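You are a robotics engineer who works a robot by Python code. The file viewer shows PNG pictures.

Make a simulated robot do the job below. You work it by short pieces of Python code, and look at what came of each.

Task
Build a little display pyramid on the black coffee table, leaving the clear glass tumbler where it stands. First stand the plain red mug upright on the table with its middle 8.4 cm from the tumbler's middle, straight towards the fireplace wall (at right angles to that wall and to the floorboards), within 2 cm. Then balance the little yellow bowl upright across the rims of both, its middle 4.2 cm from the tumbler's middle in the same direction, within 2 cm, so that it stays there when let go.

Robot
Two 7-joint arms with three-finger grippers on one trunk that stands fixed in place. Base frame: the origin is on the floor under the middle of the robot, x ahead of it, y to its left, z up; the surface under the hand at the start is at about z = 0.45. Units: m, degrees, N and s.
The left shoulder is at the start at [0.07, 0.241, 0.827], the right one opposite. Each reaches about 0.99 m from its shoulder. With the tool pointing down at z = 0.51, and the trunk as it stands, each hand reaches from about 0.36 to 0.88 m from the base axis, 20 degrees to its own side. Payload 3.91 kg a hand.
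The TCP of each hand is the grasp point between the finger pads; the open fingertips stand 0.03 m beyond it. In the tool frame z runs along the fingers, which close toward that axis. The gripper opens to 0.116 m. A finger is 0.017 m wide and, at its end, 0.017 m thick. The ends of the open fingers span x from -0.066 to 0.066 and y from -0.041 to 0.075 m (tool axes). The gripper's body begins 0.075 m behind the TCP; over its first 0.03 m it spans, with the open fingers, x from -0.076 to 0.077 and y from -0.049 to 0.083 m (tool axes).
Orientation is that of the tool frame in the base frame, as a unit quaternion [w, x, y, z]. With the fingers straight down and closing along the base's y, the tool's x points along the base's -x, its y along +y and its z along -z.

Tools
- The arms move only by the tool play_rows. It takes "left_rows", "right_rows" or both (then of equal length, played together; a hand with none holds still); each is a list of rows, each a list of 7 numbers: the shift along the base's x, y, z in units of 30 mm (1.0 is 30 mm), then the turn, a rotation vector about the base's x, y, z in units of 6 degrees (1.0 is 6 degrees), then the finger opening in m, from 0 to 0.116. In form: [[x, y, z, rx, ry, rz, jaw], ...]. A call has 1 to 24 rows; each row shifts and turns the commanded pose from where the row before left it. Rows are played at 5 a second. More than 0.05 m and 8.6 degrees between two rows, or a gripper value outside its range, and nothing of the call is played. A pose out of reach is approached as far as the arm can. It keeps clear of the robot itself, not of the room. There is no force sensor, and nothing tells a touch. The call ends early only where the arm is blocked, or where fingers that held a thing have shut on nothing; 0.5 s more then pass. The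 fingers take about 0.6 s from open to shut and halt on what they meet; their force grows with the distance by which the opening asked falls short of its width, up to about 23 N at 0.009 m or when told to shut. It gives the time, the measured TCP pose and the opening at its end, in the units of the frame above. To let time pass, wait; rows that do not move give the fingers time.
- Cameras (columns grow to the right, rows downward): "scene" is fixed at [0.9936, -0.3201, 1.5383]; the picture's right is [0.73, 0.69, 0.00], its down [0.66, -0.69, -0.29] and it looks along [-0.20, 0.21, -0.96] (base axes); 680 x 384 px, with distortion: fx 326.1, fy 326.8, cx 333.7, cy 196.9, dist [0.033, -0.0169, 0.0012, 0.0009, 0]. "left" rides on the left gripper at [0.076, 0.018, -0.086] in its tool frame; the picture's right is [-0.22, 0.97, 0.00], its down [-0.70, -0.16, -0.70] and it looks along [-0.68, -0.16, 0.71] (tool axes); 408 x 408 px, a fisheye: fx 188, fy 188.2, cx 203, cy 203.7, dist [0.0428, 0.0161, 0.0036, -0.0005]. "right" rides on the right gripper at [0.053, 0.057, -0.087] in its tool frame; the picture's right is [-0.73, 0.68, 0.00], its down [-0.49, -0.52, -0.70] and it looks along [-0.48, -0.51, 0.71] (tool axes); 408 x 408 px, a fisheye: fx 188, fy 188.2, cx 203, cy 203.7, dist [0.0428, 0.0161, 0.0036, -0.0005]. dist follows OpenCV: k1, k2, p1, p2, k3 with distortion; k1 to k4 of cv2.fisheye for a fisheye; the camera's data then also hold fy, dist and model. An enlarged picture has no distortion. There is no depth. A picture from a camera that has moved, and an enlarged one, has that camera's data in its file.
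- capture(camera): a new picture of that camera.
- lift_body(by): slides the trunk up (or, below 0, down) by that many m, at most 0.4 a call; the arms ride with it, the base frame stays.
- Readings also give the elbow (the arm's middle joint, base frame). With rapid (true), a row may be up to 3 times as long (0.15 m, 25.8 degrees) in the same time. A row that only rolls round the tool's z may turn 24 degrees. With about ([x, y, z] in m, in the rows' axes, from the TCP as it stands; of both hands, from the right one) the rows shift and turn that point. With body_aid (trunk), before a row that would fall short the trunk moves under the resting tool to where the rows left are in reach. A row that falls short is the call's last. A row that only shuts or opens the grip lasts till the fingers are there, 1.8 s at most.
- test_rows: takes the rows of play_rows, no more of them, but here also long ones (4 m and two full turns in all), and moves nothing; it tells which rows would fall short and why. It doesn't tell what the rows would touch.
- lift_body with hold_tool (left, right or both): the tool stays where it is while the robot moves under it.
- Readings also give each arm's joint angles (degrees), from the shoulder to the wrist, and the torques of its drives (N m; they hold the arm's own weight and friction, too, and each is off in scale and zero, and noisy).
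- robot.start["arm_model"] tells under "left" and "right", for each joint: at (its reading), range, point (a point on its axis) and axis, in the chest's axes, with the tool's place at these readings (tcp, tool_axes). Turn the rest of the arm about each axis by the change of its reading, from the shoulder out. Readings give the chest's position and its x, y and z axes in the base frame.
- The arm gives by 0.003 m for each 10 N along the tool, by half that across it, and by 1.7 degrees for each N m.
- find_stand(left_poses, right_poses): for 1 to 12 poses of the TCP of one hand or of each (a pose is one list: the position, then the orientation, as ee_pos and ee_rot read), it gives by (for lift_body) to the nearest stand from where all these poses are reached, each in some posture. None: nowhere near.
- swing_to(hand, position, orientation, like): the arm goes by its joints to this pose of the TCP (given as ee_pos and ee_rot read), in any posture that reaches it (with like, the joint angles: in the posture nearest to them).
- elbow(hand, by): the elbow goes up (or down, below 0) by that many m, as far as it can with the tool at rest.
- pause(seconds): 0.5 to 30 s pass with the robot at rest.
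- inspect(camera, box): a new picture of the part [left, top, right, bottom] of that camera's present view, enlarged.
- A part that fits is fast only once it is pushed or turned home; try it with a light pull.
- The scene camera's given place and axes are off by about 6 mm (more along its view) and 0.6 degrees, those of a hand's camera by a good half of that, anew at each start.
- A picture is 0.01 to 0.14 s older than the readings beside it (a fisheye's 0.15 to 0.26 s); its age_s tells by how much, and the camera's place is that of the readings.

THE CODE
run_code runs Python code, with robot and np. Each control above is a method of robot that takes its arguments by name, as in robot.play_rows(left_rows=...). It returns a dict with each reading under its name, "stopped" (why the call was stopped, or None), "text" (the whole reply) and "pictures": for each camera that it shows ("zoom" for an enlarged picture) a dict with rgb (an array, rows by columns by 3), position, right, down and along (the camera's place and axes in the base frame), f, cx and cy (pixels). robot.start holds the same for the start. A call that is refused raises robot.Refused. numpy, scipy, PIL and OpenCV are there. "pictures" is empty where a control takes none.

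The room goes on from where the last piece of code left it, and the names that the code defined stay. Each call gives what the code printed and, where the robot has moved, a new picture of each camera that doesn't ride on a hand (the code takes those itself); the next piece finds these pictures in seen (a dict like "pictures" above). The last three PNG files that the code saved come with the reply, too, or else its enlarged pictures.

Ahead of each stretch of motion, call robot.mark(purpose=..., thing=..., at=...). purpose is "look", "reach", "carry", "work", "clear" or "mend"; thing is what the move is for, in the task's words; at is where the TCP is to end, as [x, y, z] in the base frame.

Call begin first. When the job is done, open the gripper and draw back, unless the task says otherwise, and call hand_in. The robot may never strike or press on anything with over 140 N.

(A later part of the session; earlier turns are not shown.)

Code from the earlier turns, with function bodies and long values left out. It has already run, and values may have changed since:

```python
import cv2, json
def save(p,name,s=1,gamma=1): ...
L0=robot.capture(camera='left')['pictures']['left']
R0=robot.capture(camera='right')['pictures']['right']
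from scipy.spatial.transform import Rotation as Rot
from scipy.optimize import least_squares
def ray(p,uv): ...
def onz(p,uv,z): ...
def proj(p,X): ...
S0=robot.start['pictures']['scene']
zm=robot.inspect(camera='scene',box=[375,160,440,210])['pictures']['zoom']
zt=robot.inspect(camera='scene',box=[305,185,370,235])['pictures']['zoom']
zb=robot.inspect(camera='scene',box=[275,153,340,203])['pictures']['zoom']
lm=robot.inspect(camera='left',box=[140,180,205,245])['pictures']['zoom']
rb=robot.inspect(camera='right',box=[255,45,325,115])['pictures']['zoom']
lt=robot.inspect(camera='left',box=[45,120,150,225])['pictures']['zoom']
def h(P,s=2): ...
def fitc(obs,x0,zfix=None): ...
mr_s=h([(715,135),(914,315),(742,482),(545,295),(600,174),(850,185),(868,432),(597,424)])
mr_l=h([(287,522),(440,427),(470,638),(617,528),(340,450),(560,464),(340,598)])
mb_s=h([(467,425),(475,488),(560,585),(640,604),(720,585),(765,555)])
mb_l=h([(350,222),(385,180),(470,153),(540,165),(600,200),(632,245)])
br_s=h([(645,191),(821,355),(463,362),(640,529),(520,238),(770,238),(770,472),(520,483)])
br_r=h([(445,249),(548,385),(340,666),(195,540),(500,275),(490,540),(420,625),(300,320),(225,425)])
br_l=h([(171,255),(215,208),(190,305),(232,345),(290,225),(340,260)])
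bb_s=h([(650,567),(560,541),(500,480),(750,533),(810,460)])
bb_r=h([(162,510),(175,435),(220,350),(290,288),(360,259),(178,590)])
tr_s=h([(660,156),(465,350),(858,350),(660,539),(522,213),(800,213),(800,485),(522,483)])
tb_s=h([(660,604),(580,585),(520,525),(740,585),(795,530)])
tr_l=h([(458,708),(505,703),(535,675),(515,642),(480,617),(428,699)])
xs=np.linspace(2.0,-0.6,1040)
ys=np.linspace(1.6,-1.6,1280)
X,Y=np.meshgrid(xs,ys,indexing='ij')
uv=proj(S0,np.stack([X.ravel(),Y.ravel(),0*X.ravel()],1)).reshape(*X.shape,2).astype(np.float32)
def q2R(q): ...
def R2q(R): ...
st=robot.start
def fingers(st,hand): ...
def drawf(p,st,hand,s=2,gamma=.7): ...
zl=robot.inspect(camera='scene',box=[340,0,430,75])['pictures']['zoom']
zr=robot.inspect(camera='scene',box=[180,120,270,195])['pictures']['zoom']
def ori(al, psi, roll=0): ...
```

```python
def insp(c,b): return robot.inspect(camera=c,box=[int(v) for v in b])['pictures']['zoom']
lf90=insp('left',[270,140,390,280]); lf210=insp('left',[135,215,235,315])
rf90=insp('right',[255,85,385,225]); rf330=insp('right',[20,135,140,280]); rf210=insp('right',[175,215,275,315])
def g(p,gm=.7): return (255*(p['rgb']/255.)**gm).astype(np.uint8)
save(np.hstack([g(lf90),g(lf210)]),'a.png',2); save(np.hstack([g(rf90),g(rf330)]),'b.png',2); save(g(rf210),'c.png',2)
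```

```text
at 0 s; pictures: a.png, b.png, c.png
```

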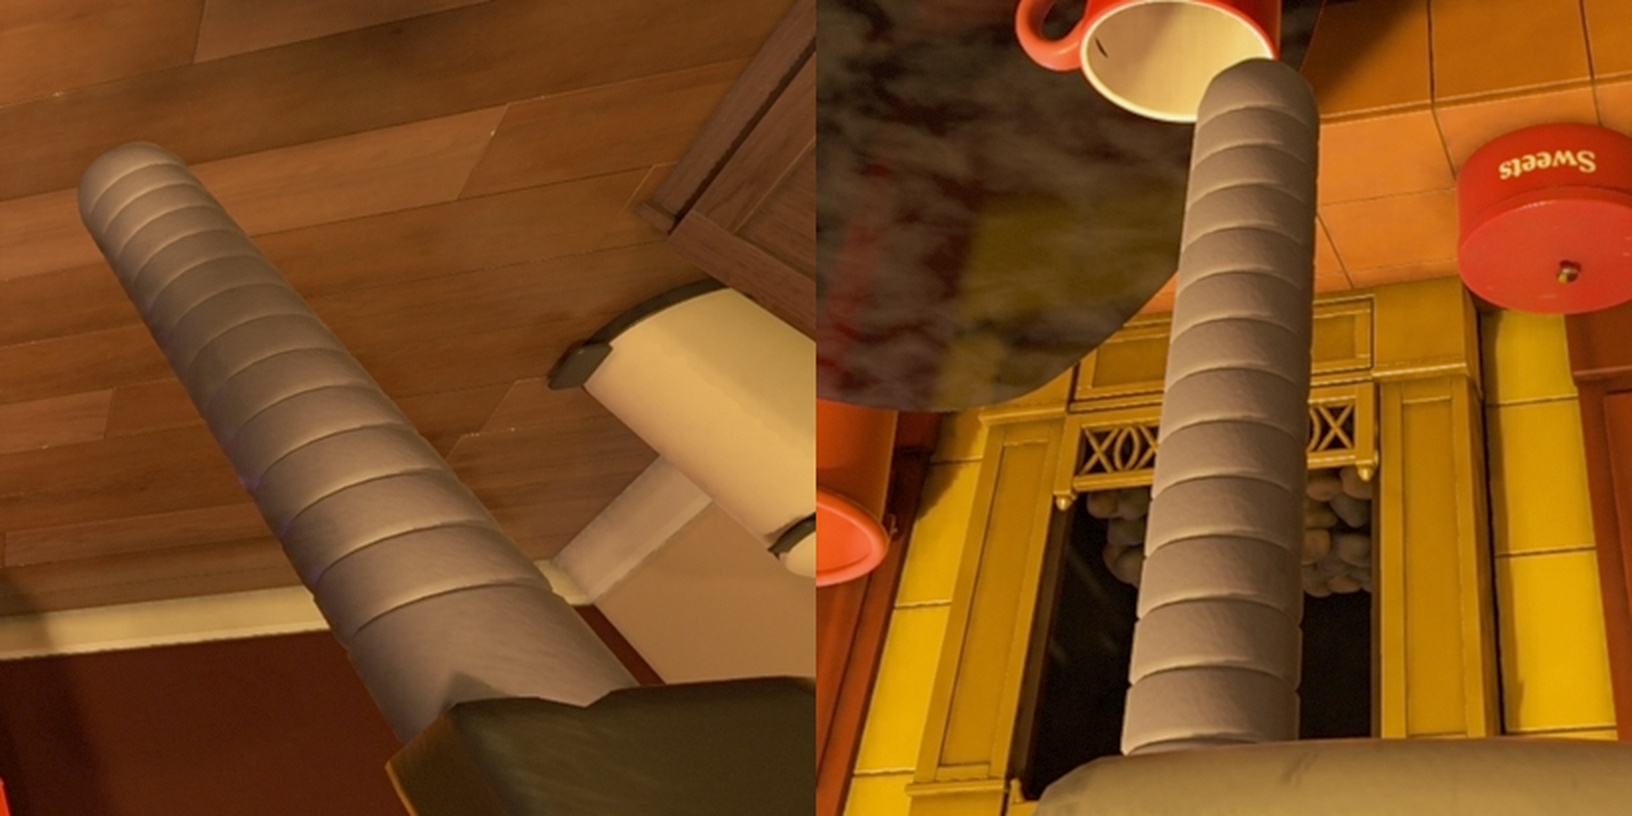

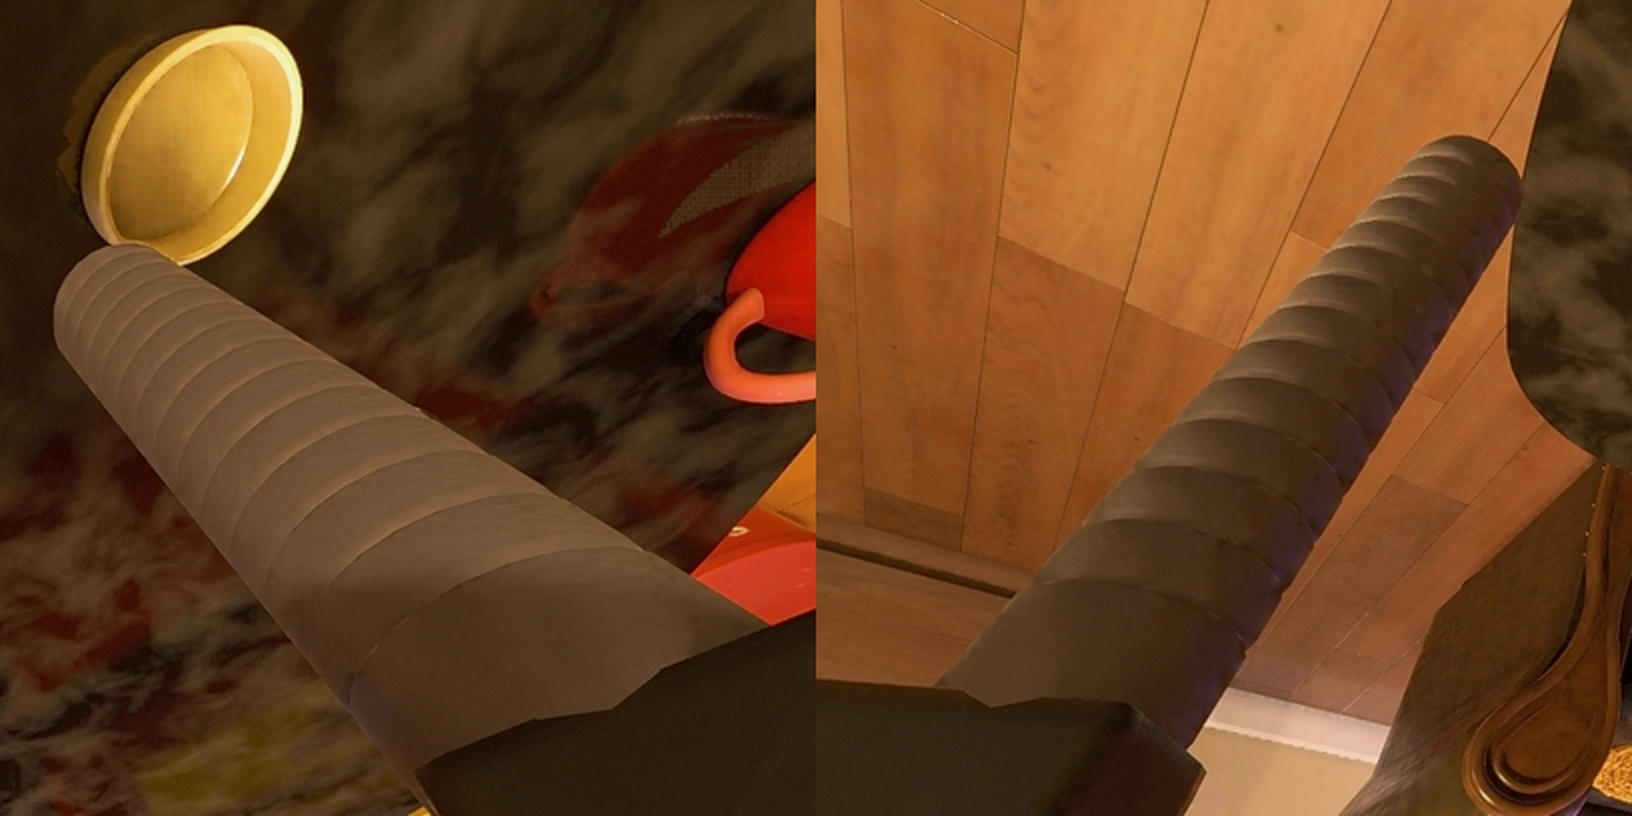

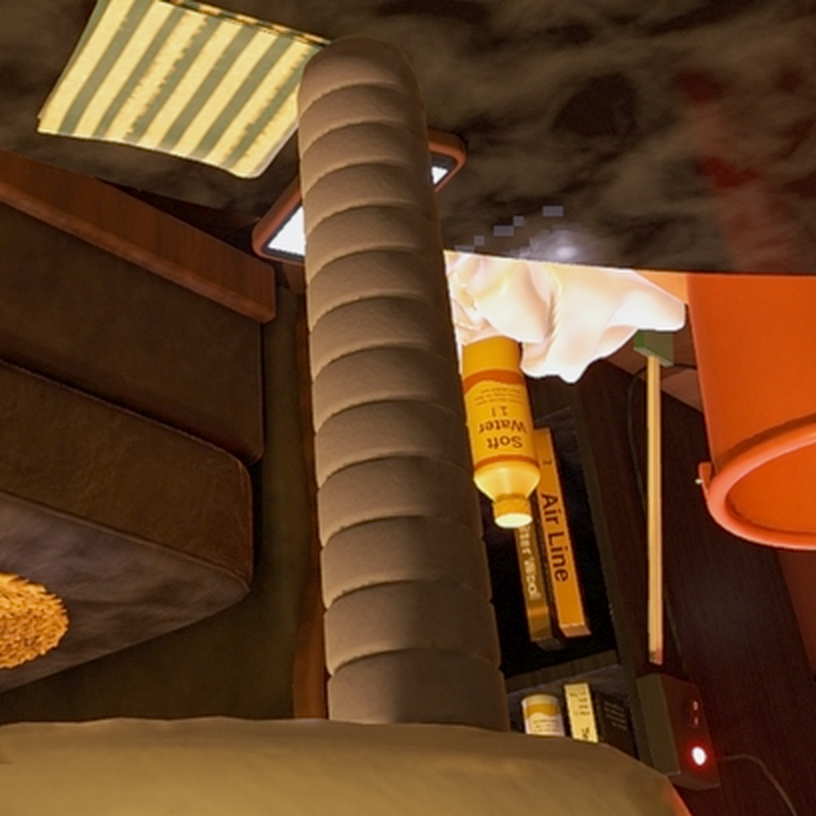

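```python
def corr(p,c):
    M=np.stack([p['right'],p['down'],p['along']],1); U,_,V=np.linalg.svd(M); M=U@V
    M2=M@Rot.from_rotvec(c[3:]).as_matrix(); q=dict(p)
    q['position']=p['position']+M@c[:3]; q['right'],q['down'],q['along']=M2.T; return q
def fres(p,uv,st,hand,i,tip=0.0215):
    F,R=fingers(st,hand); a=R.apply([0,0,1]); d=ray(p,uv); o=p['position']; out=[]
    for dd in d:
        w=F[i]-o; w=w-dd*(w@dd); aa=a-dd*(a@dd); s=min(-(w@aa)/(aa@aa),tip)
        out.append(np.linalg.norm(w+s*aa)-0.0085)
    return np.array(out)
o8=np.array([816,0])
FO=[('left',lt,h([(636,35),(520,125),(380,232),(236,346),(120,440),(20,519),(670,28),(735,50),(770,110),(773,160),(550,505),(428,698),(345,812)]),st,'left',2),
('left',lf90,h([(79,195),(97,157),(140,142),(185,162),(300,295),(450,468),(553,592),(636,684),(315,595),(400,742),(150,328)]),st,'left',0),
('left',lf210,h(np.array([(1255,58),(1215,78),(1197,120),(1319,120),(1300,75),(1313,300),(1303,560),(1299,735),(1165,385),(1143,570),(1122,745)])-o8),st,'left',1),
('right',rf90,h([(54,315),(70,272),(125,244),(185,266),(420,412),(692,574),(768,626),(62,352),(200,527),(345,705)]),st,'right',0),
('right',rf330,h(np.array([(1455,135),(1500,152),(1521,190),(1420,150),(1240,346),(1085,522),(945,678),(1412,390),(1285,590),(1200,730)])-o8),st,'right',2),
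('right',rf210,h([(355,36),(310,62),(297,105),(305,250),(328,700),(445,255),(428,135),(508,720),(402,55)]),st,'right',1),
('scene',zl,h([(384,420),(413,458),(443,432),(404,200),(470,202)]),st,'left',2),
('scene',zl,h([(704,672),(734,707),(765,685),(758,445),(815,500)]),st,'left',1),
('scene',zr,h([(550,381),(578,355),(520,370),(395,232)]),st,'right',2),
('scene',zr,h([(990,267),(1013,235),(945,88)]),st,'right',0)]
CO=[('scene',zm,mr_s,'mr'),('left',lm,mr_l,'mr'),('scene',zm,mb_s,'mb'),('left',lm,mb_l,'mb'),
('scene',zb,br_s,'br'),('right',rb,br_r,'br'),('left',lt,br_l,'br'),('scene',zb,bb_s,'bb'),('right',rb,bb_r,'bb'),
('scene',zt,tr_s,'tr'),('scene',zt,tb_s,'tb'),('left',lt,tr_l,'tr')]
ci={'scene':0,'left':6,'right':12}
P0=dict(mx=.928,my=.11,mrz=.545,mrr=.038,mbz=.455,mbr=.038,bx=.655,by=-.105,brz=.485,brr=.038,bbz=.455,bbr=.037,tx=.817,ty=-.12,trz=.545,trr=.04,tbz=.452,tbr=.035)
def BA():
    ks=list(P0)
    def res(x,v=False):
        P=dict(zip(ks,x[18:])); r=[]
        for c,p,uv,s,hd,i in FO: r.append(fres(corr(p,x[ci[c]:ci[c]+6]),uv,s,hd,i)/(0.0007 if c=='scene' else 0.0003))
        for c,p,uv,k in CO:
            X=onz(corr(p,x[ci[c]:ci[c]+6]),uv,P[k+'z']); r.append((np.hypot(X[:,0]-P[k[0]+'x'],X[:,1]-P[k[0]+'y'])-P[k+'r'])/0.0007)
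        if v: print([round(float(np.sqrt(np.mean(a**2))),1) for a in r])
        r.append(x[:18]/np.array([.006,.006,.01]+[.01]*3+([.003]*3+[.006]*3)*2))
        return np.concatenate(r)
    s=least_squares(res,np.r_[np.zeros(18),[P0[k] for k in ks]],loss='soft_l1',x_scale=.01); res(s.x,True)
    C={c:s.x[i:i+6] for c,i in ci.items()}
    for c in C: print(c,np.round(C[c][:3]*1000,1),np.round(np.degrees(C[c][3:]),2))
    P={k:round(float(v),4) for k,v in zip(ks,s.x[18:])}; print(P); return C,P
C,P=BA()
for z in (.51,.52,.53): 
    X=onz(corr(zm,C['scene']),h([(462,617),(590,462)]),z); d=X[:,:2]-[P['mx'],P['my']]; print(z,np.hypot(*d.T),np.degrees(np.arctan2(d[:,1],d[:,0])))
```

```text
[0.4, 0.8, 0.4, 0.5, 0.7, 0.3, 0.4, 0.2, 0.2, 0.3, 0.3, 0.8, 0.4, 0.4, 0.4, 0.9, 0.4, 0.3, 0.4, 0.2, 0.4, 1.6]
scene [-0.3 -0.4  8. ] [-0.45  0.17 -0.08]
left [-3.  -1.6 -2.8] [-0.31 -0.1   0.29]
right [-0.8  1.8  2. ] [-0.35  0.37  0.05]
{'mx': 0.9331, 'my': 0.104, 'mrz': 0.5456, 'mrr': 0.0381, 'mbz': 0.4536, 'mbr': 0.0378, 'bx': 0.6613, 'by': -0.1075, 'brz': 0.4862, 'brr': 0.0392, 'bbz': 0.4545, 'bbr': 0.0382, 'tx': 0.8231, 'ty': -0.1244, 'trz': 0.5409, 'trr': 0.0401, 'tbz': 0.451, 'tbr': 0.0351}
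0.51 [0.07677568 0.03195563] [-88.82865671 -91.85512229]
0.52 [0.08017386 0.03576685] [-88.48029533 -90.72437002]
0.53 [0.08357477 0.03958933] [-88.16027465 -89.81167243]
at 0 s; pictures: none, as the robot has not moved
```

```python
cmd={hd:(np.array(st[hd+'_ee_pos']),q2R(st[hd+'_ee_rot'])) for hd in('left','right')}
def ease(n,a=0.25):
    t=(np.arange(n)+.5)/n; v=np.minimum(1,np.minimum(t,1-t)/a); v=np.sin(v*np.pi/2); return np.cumsum(v)/v.sum()
def bez(pts,s):
    pts=np.array(pts,float); t=np.linspace(0,1,400)[:,None]; Q=[p+0*t for p in pts]
    while len(Q)>1: Q=[a*(1-t)+b*t for a,b in zip(Q[:-1],Q[1:])]
    Q=Q[0]; L=np.r_[0,np.cumsum(np.linalg.norm(np.diff(Q,axis=0),axis=1))]+1e-12*np.arange(400)
    return np.stack([np.interp(s*L[-1],L,Q[:,k]) for k in range(3)],1)
def path(fr,p1,R1,n,via=(),a=.25,rs=None):
    p0,R0=fr; s=ease(n,a); Q=bez([p0,*via,p1],s); rv=(R1*R0.inv()).as_rotvec()
    return [(q,Rot.from_rotvec(rv*u)*R0) for q,u in zip(Q,s if rs is None else rs(s))]
def torows(fr,poses,jaw):
    p,R=fr; rows=[]; jaw=np.broadcast_to(jaw,len(poses))
    for (q,Q),j in zip(poses,jaw):
        rows.append([*map(float,(q-p)/.03),*map(float,np.degrees((Q*R.inv()).as_rotvec())/6),float(j)]); p,R=q,Q
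    return rows
def FK(hd,q):
    m=robot.start['arm_model'][hd]; p=np.array(m['tcp']); R=Rot.from_matrix(np.array(m['tool_axes']).T)
    for i in range(6,-1,-1):
        r=Rot.from_rotvec(np.array(m['axis'][i])*np.radians(q[i]-m['at'][i])); c=np.array(m['point'][i]); p=c+r.apply(p-c); R=r*R
    A=Rot.from_matrix(np.array(robot.start['chest axes']).T)
    return np.array(robot.start['chest position'])+A.apply(p),A*R
def IK(hd,poses,q):
    q=np.array(q,float)
    for p,R in poses:
        q0=q.copy()
        def f(q):
            a,B=FK(hd,q); return np.r_[(a-p)*1000,np.degrees((B*R.inv()).as_rotvec())*3,(q-q0)*.03]
        s=least_squares(f,q); q=s.x
    return np.round(q),round(float(np.linalg.norm(s.fun[:6])),1)
def mugTCP(c,zc,al,psi,ac=0.013):
    B=ori(al,psi); return np.array([c[0],c[1],zc])+B.apply([0,0.028,-ac])
def clear(T,al,psi,r,tc,zr=.545):
    B=ori(al,psi); t=np.linspace(0,2*np.pi,180); rim=np.stack([tc[0]+.0405*np.cos(t),tc[1]+.0405*np.sin(t),zr+0*t],1)
    L=B.inv().apply(rim-T); out=[]
    for a in np.radians([210,330]):
        M=np.stack([L[:,0]*np.cos(a)+L[:,1]*np.sin(a),-L[:,0]*np.sin(a)+L[:,1]*np.cos(a),L[:,2]],1)
        box=lambda lo,hi:np.linalg.norm(M-np.clip(M,lo,hi),axis=1).min()
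        out+=[box([r,0,-.06],[r,0,.0215])-.0085,box([r-.01,-.011,-.085],[r+.017,.011,-.053]),box([0,-.012,-.11],[.08,.012,-.075])]
    return np.round(np.array(out)*1000)
tc=np.array([P['tx'],P['ty']]); mc=np.array([P['mx'],P['my']])
for al,psi in((52,-15),(54,-12),(56,-8),(56,-12),(58,-4)):
  for roll in (0,120):
    G=mugTCP(mc,.525,al,-40); RG=ori(al,-40,roll); T=mugTCP(tc+[.085,0],.525,al,psi)
    p1=path(cmd['left'],G,RG,12); p2=path((G,RG),T,ori(al,psi,roll),6)
    q1=IK('left',p1,st['left_joint angles']); q2=IK('left',p2,q1[0])
    print(al,psi,roll,round(np.degrees((RG*cmd['left'][1].inv()).magnitude())),q1,q2)
    print('  ',robot.test_rows(left_rows=torows(cmd['left'],p1+p2,.116))['text'][:300])
  print('  clear',clear(T,al,psi,.056,tc),clear(T,al,psi,.0665,tc))
```

```text
52 -15 0 135 (array([  85.,   15.,   72.,   34.,  -33.,  -35., -126.]), 0.0) (array([ 92., -24.,   9.,  23., -32., -23., -49.]), 0.0)
   every row is in reach
52 -15 120 118 (array([ 97.,   1.,   9.,  34.,  59., -36.,  80.]), 0.0) (array([ 88., -34., -46.,  23.,  48., -24., 162.]), 0.1)
   left hand would fall short: row 18 (row 18: joint 2, 7 at its end (1 is at the shoulder); short by 0.023 m and 3.0 degrees; another posture of the arm reaches the last pose; with body_aid the robot looks for a place from which the rows are in reach)
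  clear [ 6.  6. 17. 33. 28. 34.] [ 5.  5. 17. 38. 32. 34.]
54 -12 0 136 (array([  84.,   16.,   75.,   37.,  -35.,  -33., -127.]), 0.0) (array([ 93., -28.,  -8.,  26., -21., -19., -43.]), 0.0)
   every row is in reach
54 -12 120 119 (array([ 98.,   2.,  12.,  37.,  61., -34.,  74.]), 0.0) (array([ 87., -37., -54.,  26.,  52., -21., 167.]), 0.1)
   left hand would fall short: row 17, 18 (row 17: joint 2, 7 at its end (1 is at the shoulder); short by 0.017 m and 2.0 degrees; another posture of the arm reaches the last pose; with body_aid the robot looks for a place from which the rows are in reach)
  clear [ 7.  6. 15. 29. 24. 30.] [ 7.  6. 15. 33. 27. 30.]
56 -8 0 136 (array([  83.,   18.,   79.,   39.,  -38.,  -31., -128.]), 0.0) (array([ 91., -33., -27.,  26.,  -7., -19., -38.]), 0.0)
   every row is in reach
56 -8 120 119 (array([ 98.,   4.,  15.,  39.,  63., -33.,  69.]), 0.0) (array([ 84., -39., -67.,  26.,  54., -22., 178.]), 0.1)
   every row is in reach
  clear [ 8.  7. 14. 23. 18. 25.] [ 9.  7. 14. 27. 22. 25.]
56 -12 0 136 (array([  83.,   18.,   79.,   39.,  -38.,  -31., -128.]), 0.0) (array([ 94., -32., -19.,  30., -10., -14., -46.]), 0.0)
   every row is in reach
56 -12 120 119 (array([ 98.,   4.,  15.,  39.,  63., -33.,  69.]), 0.0) (array([ 87., -39., -56.,  30.,  58., -18., 161.]), 0.1)
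   left hand would fall short: row 17, 18 (row 17: joint 2 at its end (1 is at the shoulder); short by 0.032 m and 4.0 degrees; another posture of the arm reaches the last pose; with body_aid the robot looks for a place from which the rows are in reach)
  clear [ 5.  4. 12. 27. 22. 27.] [ 5.  4. 12. 32. 26. 27.]
58 -4 0 137 (array([  81.,   19.,   82.,   40.,  -41.,  -29., -129.]), 0.0) (array([ 87., -37., -45.,  25.,   7., -21., -32.]), 0.0)
   every row is in reach
58 -4 120 120 (array([ 98.,   5.,  18.,  40.,  65., -31.,  63.]), 0.0) (array([ 89., -20.,  37.,  25.,  68.,  36.,  38.]), 0.0)
   every row is in reach
  clear [10.  8. 14. 17. 14. 20.] [12.  8. 14. 21. 16. 20.]
at 0 s; pictures: scene
```

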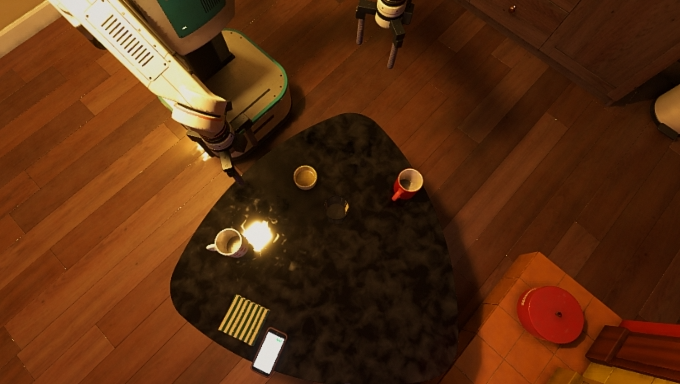

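```python
AL=54
last={}
def play(hd,poses,jaw,test=True,**k):
    global last
    rows=torows(cmd[hd],poses,jaw)
    if test:
        t=robot.test_rows(**{hd+'_rows':rows})['text']
        if 'every row is in reach' not in t: print('NOT PLAYED',t); return None
    r=robot.play_rows(**{hd+'_rows':rows},**k); last=r
    cmd[hd]=poses[-1] if not r['stopped'] else (np.array(r[hd+'_ee_pos']),q2R(r[hd+'_ee_rot']))
    print('stopped',r['stopped'],'t',r['t'],'pos',r[hd+'_ee_pos'],'err',np.round((r[hd+'_ee_pos']-poses[-1][0])*1000,1),np.round(np.degrees((q2R(r[hd+'_ee_rot'])*poses[-1][1].inv()).as_rotvec()),2),'gap',r[hd+'_finger_gap'],r[hd+'_joint angles'],r[hd+'_joint torques'],r['chest position'])
    return r
G=mugTCP(mc,.526,AL,-40); RG=ori(AL,-40); ax=RG.apply([0,0,1]); pre=G-0.07*ax
p1=path(cmd['left'],pre,RG,21,via=[pre-0.08*ax])
T=mugTCP(tc+[.085,0],.526,AL,-11); RT=ori(AL,-11)
t=robot.test_rows(left_rows=torows(cmd['left'],p1[2::3]+[(G,RG),(G+[0,0,.03],RG),(T+[.012,.02,.02],RT),(T+[.012,0,.0],RT),(T,RT)],.116))['text']; print(t)
if 'every row' in t:
    robot.mark(purpose='reach',thing='plain red mug',at=G.tolist())
    s1=play('left',p1,.116)
    L1=robot.capture(camera='left')['pictures']['left']; save(L1,'a.png',2,.7)
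```

```text
left hand would fall short: row 11 (row 11: joint 2 at its end (1 is at the shoulder); short by 0.006 m and 0.0 degrees; another posture of the arm reaches the last pose; with body_aid the robot looks for a place from which the rows are in reach)
at 0 s; pictures: scene
```

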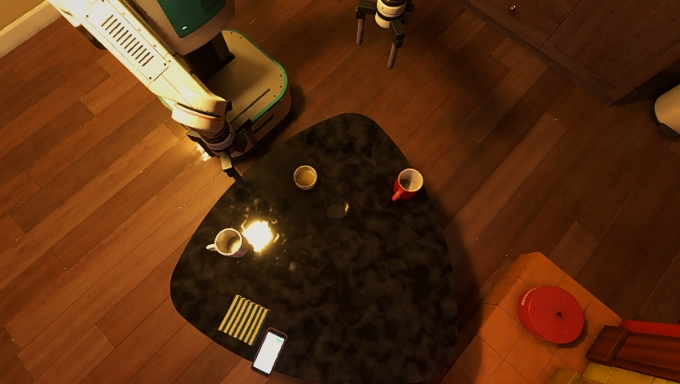

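```python
for al,psi in((54,-14),(56,-11),(56,-13),(58,-8),(58,-10),(58,-12),(60,-6),(60,-9)):
    G=mugTCP(mc,.527,al,-40); RG=ori(al,-40); ax=RG.apply([0,0,1]); pre=G-0.07*ax
    p1=path(cmd['left'],pre,RG,21,via=[pre-0.08*ax])
    T=mugTCP(tc+[.085,0],.527,al,psi); RT=ori(al,psi)
    t=robot.test_rows(left_rows=torows(cmd['left'],p1[2::3]+[(G,RG),(G+[0,0,.03],RG),(T+[0,0,.01],RT),(T,RT)]+[(T+[d,0,0],RT) for d in(.005,.01,.015,.02)],.116))['text']
    print(al,psi,clear(T,al,psi,.056,tc),t[:130])
```

```text
54 -14 [ 7.  6. 16. 32. 27. 33.] left hand would fall short: row 14, 15 (row 14: joint 2 at its end (1 is at the shoulder); short by 0.004 m and 0.0 degrees; the l
56 -11 [ 7.  6. 14. 27. 22. 28.] left hand would fall short: row 15 (row 15: joint 2 at its end (1 is at the shoulder); short by 0.006 m and 0.0 degrees; the last 
56 -13 [ 6.  4. 13. 29. 24. 30.] left hand would fall short: row 15 (row 15: joint 2 at its end (1 is at the shoulder); short by 0.005 m and 0.0 degrees; the last 
58 -8 [ 8.  6. 13. 23. 18. 24.] left hand would fall short: row 15 (row 15: the arm is stretched; short by 0.005 m and 0.0 degrees; the last pose is in reach with
58 -10 [ 6.  5. 12. 25. 20. 25.] every row is in reach
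58 -12 [ 5.  3. 11. 27. 22. 27.] every row is in reach
60 -6 [ 8.  6. 12. 19. 15. 20.] left hand would fall short: row 15 (row 15: joint 2 at its end (1 is at the shoulder); short by 0.004 m and 0.0 degrees; the last 
60 -9 [ 5.  3. 10. 22. 17. 22.] every row is in reach
at 0 s; pictures: scene
```

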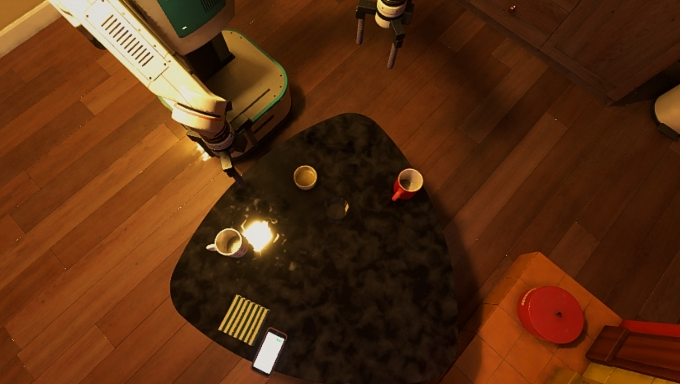

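```python
AL=56
G=mugTCP(mc,.526,AL,-40); RG=ori(AL,-40); ax=RG.apply([0,0,1]); pre=G-0.07*ax
p1=path(cmd['left'],pre,RG,21,via=[pre-0.08*ax])
robot.mark(purpose='reach',thing='plain red mug',at=G.tolist())
s1=play('left',p1,.116)
L1=robot.capture(camera='left')['pictures']['left']; save(L1,'a.png',2,.7)
```

```text
stopped None t 5.4 pos [0.891, 0.1376, 0.5968] err [-1.4 -0.6  1.2] [-0.25  0.14 -0.16] gap 0.1162 [91.7, 32.2, 70.4, 62.6, -45.8, -24.0, -116.5] [45.69, 1.2, 8.31, -2.98, 0.74, 0.52, -0.08] [0.0034, 0.0015, 0.8272]
at 5 s; pictures: scene, a.png
```

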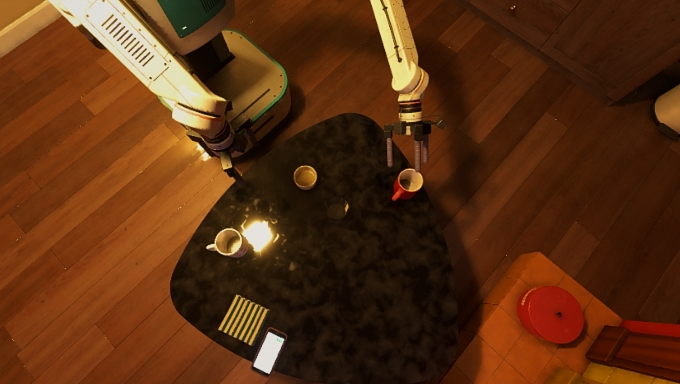

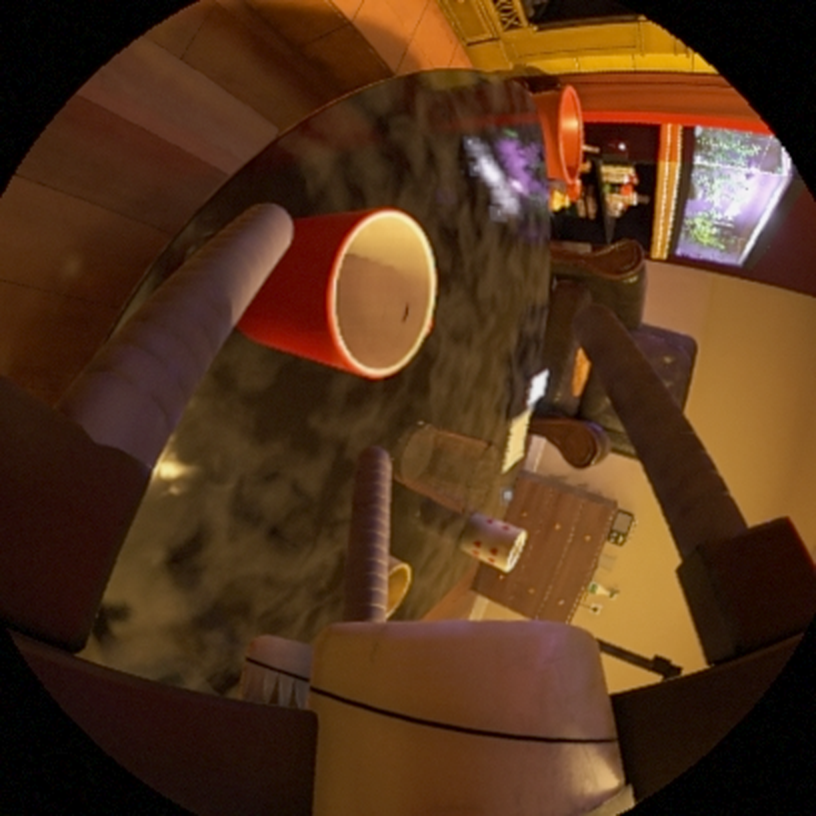

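```python
def circ(p,cs,s=2,gm=.7,a=None):
    if a is None: a=cv2.resize(g(p,gm),None,fx=s,fy=s,interpolation=cv2.INTER_CUBIC)
    t=np.linspace(0,2*np.pi,36,endpoint=False)
    for x,y,z,r in cs:
        uv=(proj(p,np.stack([x+r*np.cos(t),y+r*np.sin(t),z+0*t],1))+.5)*s-.5
        for u in uv:
            if np.abs(u).max()<5000: cv2.circle(a,tuple(int(v) for v in u*16),20,(0,255,255),-1,cv2.LINE_AA,4)
    return a
def CS(*ks): return [(P[k[0]+'x'],P[k[0]+'y'],P[k+'z'],P[k+'r']) for k in ks]
lm1=insp('left',[115,90,230,205]); lt1=insp('left',[190,200,260,270]); zs1=insp('scene',[365,130,455,210])
save(circ(corr(lm1,C['left']),CS('mr','mb')),'a.png');save(circ(corr(lt1,C['left']),CS('tr','tb')),'b.png')
save(drawf(corr(zs1,C['scene']),s1,'left'),'c.png')
```

```text
at 5 s; pictures: a.png, b.png, c.png
```

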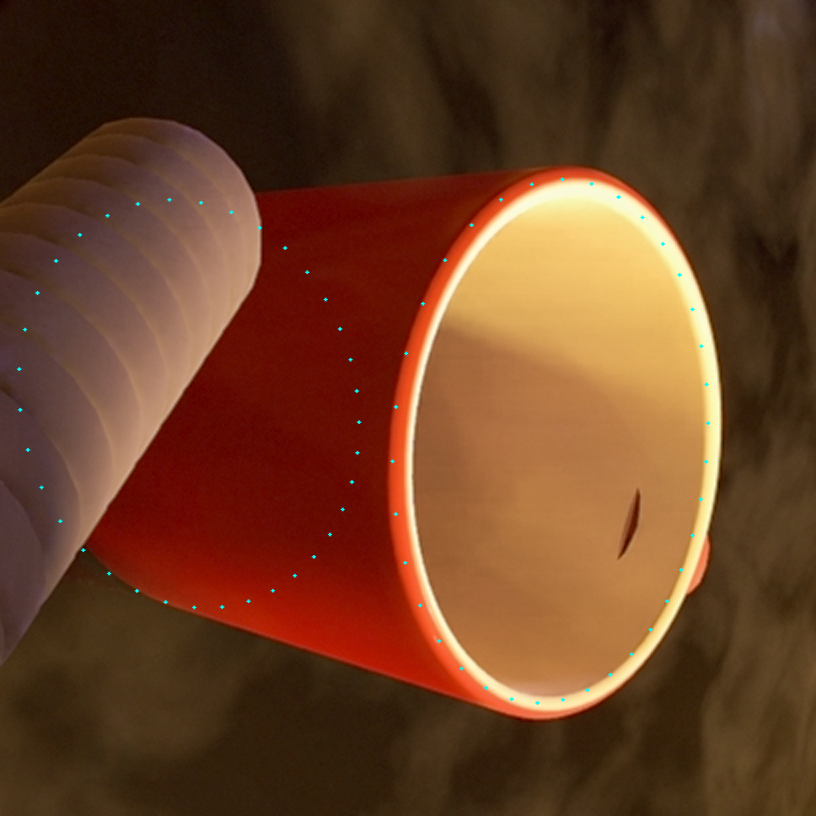

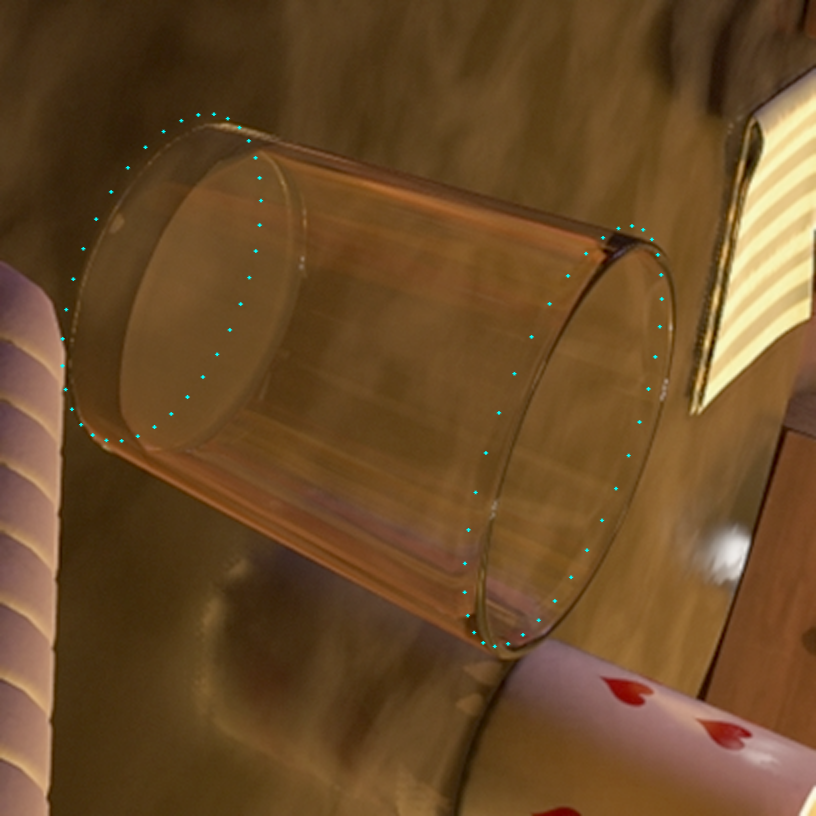

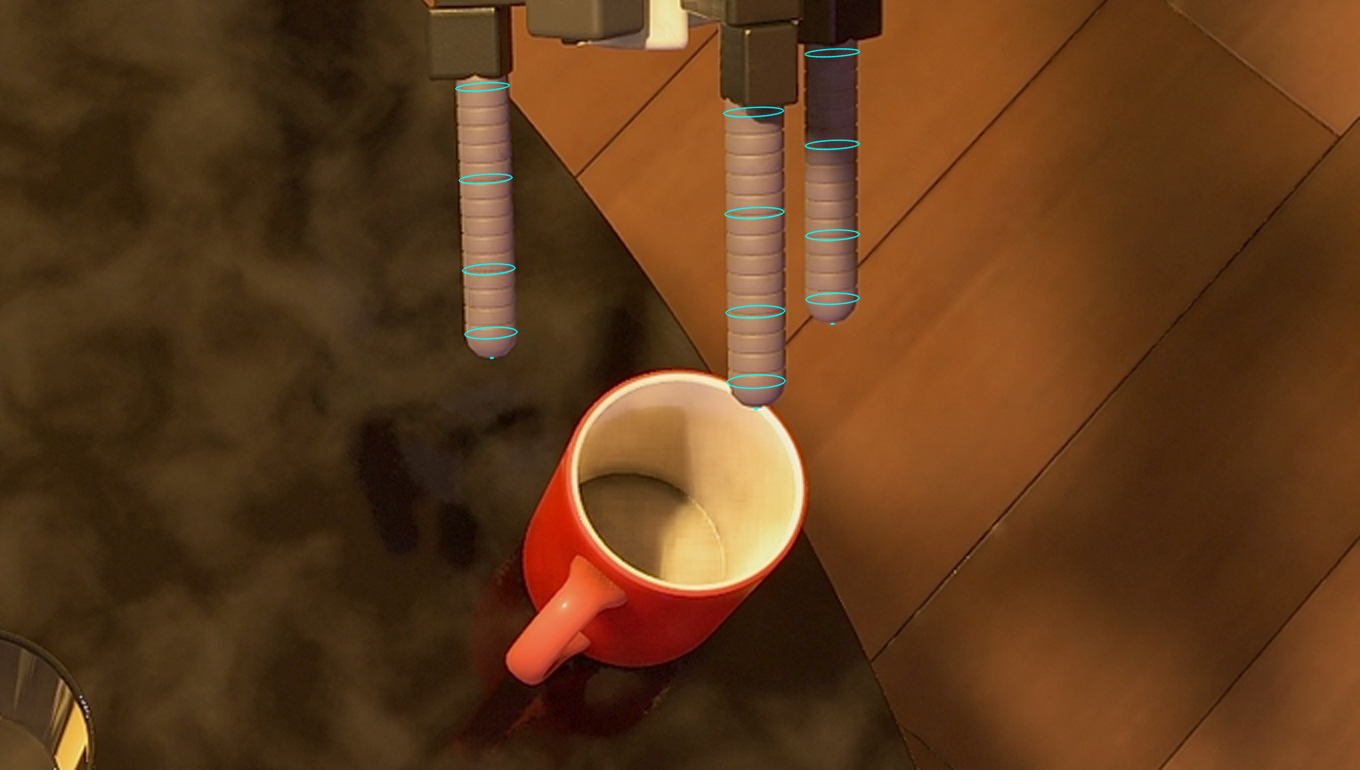

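```python
CO+=[('left',lm1,h([(578,179),(721,420),(545,710),(404,470),(470,241),(675,245),(670,615),(440,632)]),'mr'),
('left',lm1,h([(90,548),(120,578),(165,602)]),'mb'),
('left',lt1,h([(645,241),(676,305),(666,395),(622,525),(560,627),(505,658),(474,605),(490,510),(530,380),(590,277)]),'tr'),
('left',lt1,h([(215,124),(160,155),(108,225),(78,305),(70,370),(82,420),(105,445)]),'tb')]
FO+=[('scene',zs1,h([(458,100),(509,100),(465,330),(516,330),(491,358)]),s1,'left',1),('scene',zs1,h([(725,120),(784,120),(728,370),(786,370),(757,408)]),s1,'left',0),('scene',zs1,h([(805,200),(857,200),(805,295),(857,295),(831,323)]),s1,'left',2)]
CO=[c for c in CO if not(c[1] is lt and c[3]=='tr')]
C,P=BA()
print(fitc([(corr(lm1,C['left']),h([(570,166),(545,719),(388,470),(455,235),(420,635)]))],[.93,.1,.545,.04],P['mrz']-.002))
```

```text
[0.4, 0.9, 0.5, 0.5, 0.6, 0.4, 0.5, 0.2, 0.6, 0.4, 0.5, 0.2, 0.7, 0.3, 1.1, 0.4, 0.5, 0.5, 1.0, 0.5, 0.3, 0.4, 1.0, 0.7, 0.8, 0.3, 1.4, 0.7]
scene [-3.2  2.9  9. ] [-0.24  0.3   0.05]
left [-2.8 -1.8 -2.7] [-0.37 -0.22  0.19]
right [-1.   1.9  1.9] [-0.32  0.48  0.11]
{'mx': 0.9327, 'my': 0.1033, 'mrz': 0.5469, 'mrr': 0.0382, 'mbz': 0.4546, 'mbr': 0.0376, 'bx': 0.6609, 'by': -0.1073, 'brz': 0.4883, 'brr': 0.0391, 'bbz': 0.4564, 'bbr': 0.038, 'tx': 0.8219, 'ty': -0.1247, 'trz': 0.5437, 'trr': 0.0403, 'tbz': 0.453, 'tbr': 0.0351}
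(array([0.933 , 0.1018, 0.5449, 0.0407]), 0.25)
at 5 s; pictures: none, as the robot has not moved
```

```python
mc=np.array([.9328,.1028]); tc=np.array([P['tx'],P['ty']])
G=mugTCP(mc,.527,AL,-40)
p2=path(cmd['left'],G,RG,7,a=.4)
robot.mark(purpose='reach',thing='plain red mug',at=G.tolist())
s2=play('left',p2+[p2[-1]]*5,[.116]*7+[.110,.102,.096,.090,.082])
L2=robot.capture(camera='left')['pictures']['left']; save(circ(corr(L2,C['left']),CS('mr','mb')),'a.png')
zs2=insp('scene',[365,140,455,220]); save(circ(corr(zs2,C['scene']),CS('mr','mb')),'b.png')
lm2=insp('left',[95,130,260,320]); save(lm2,'c.png',2,.7)
```

```text
stopped None t 13.9 pos [0.9354, 0.0993, 0.5575] err [-1.1 -0.4  0. ] [ 0.01  0.32 -0.34] gap 0.0916 [83.1, 19.3, 78.8, 41.4, -40.3, -30.2, -126.1] [52.57, 2.56, 7.68, -1.19, 1.0, 0.65, 0.04] [0.0038, 0.0013, 0.8272]
at 16 s; pictures: scene, a.png, b.png, c.png
```

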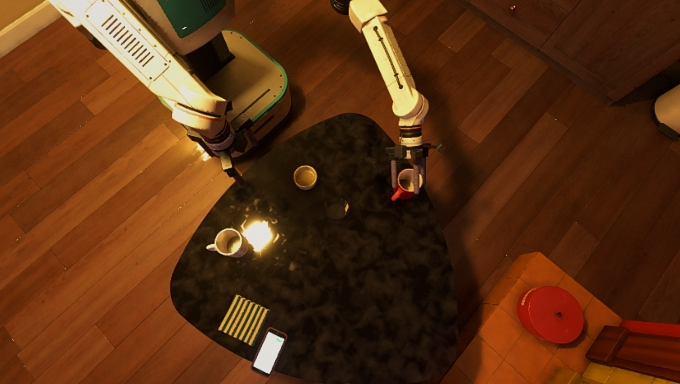

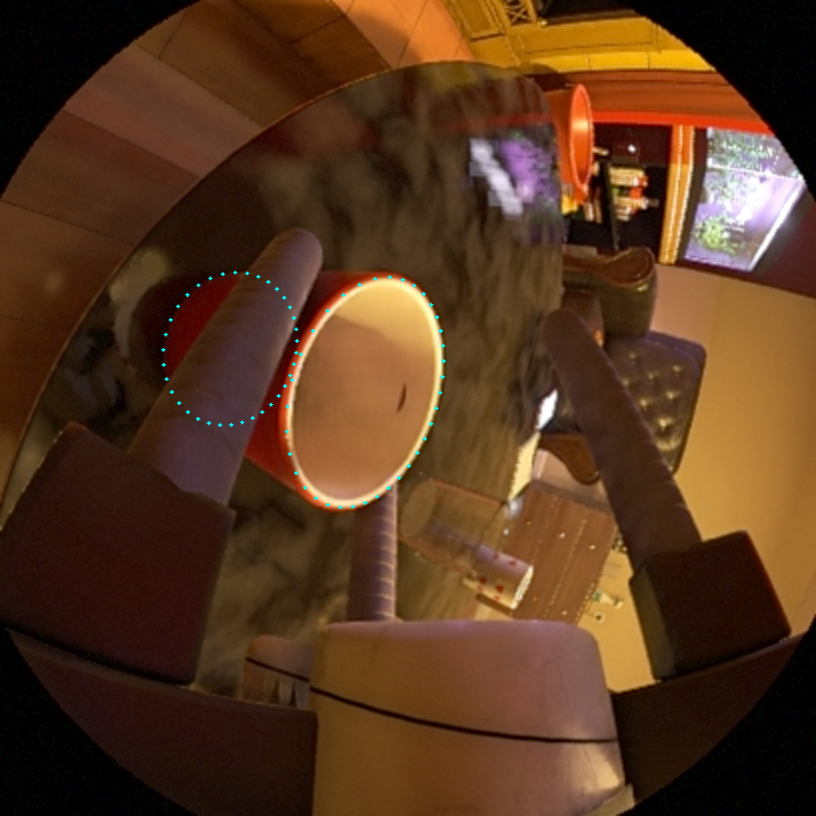

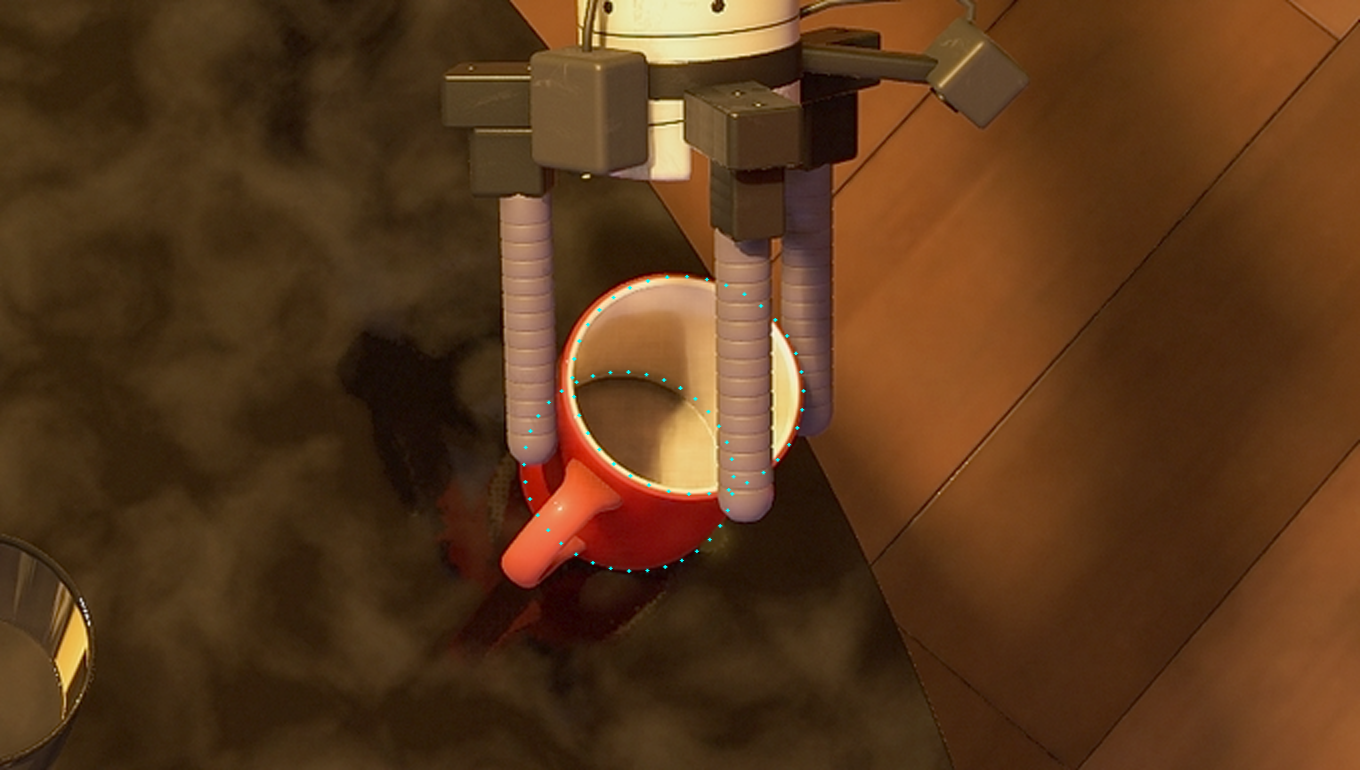

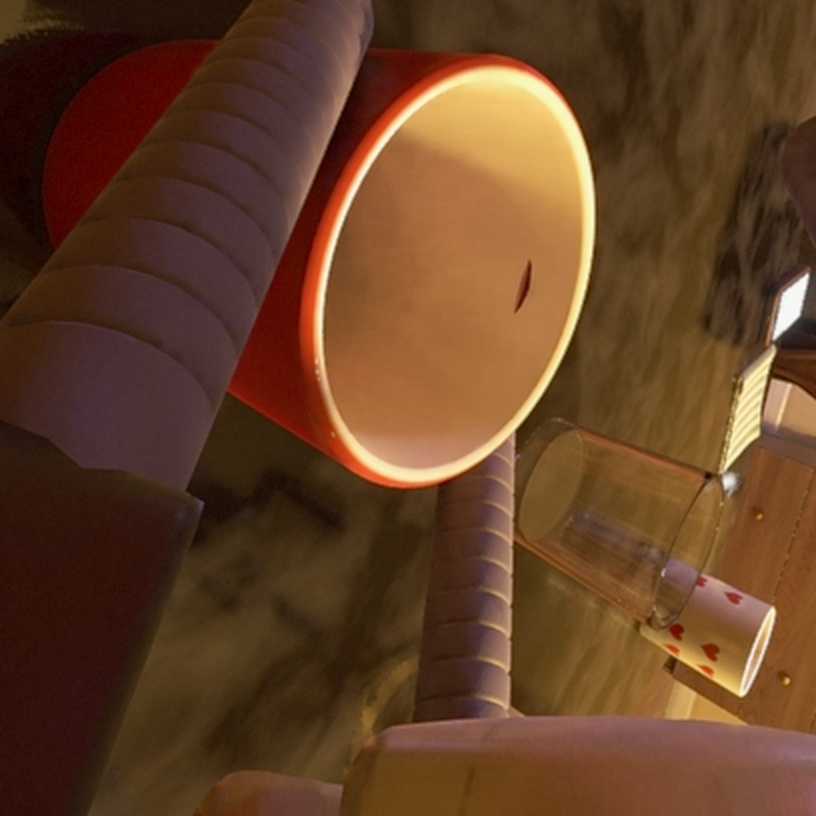

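```python
PS=-9; RT=ori(AL,PS); T=mugTCP(tc+[.086,0],.527,AL,PS)
robot.mark(purpose='carry',thing='plain red mug',at=T.tolist())
p3=path(cmd['left'],G+[-.002,-.015,.024],RG,6,via=[G+[0,0,.02]],a=.45)
s3=play('left',p3,.078)
lm3=insp('left',[95,130,260,320]); save(np.hstack([g(lm2),g(lm3)]),'a.png',2)
zs3=insp('scene',[365,140,455,220]); save(zs3,'b.png',2,.7)
```

```text
stopped None t 17.5 pos [0.9337, 0.0847, 0.5818] err [-0.8  0.   0.3] [ 0.01  0.2  -0.25] gap 0.0916 [86.5, 19.2, 75.6, 44.1, -41.3, -29.3, -121.4] [52.12, 1.08, 7.86, -2.3, 1.09, 0.66, -0.02] [0.0039, 0.0013, 0.8272]
at 19 s; pictures: scene, a.png, b.png
```

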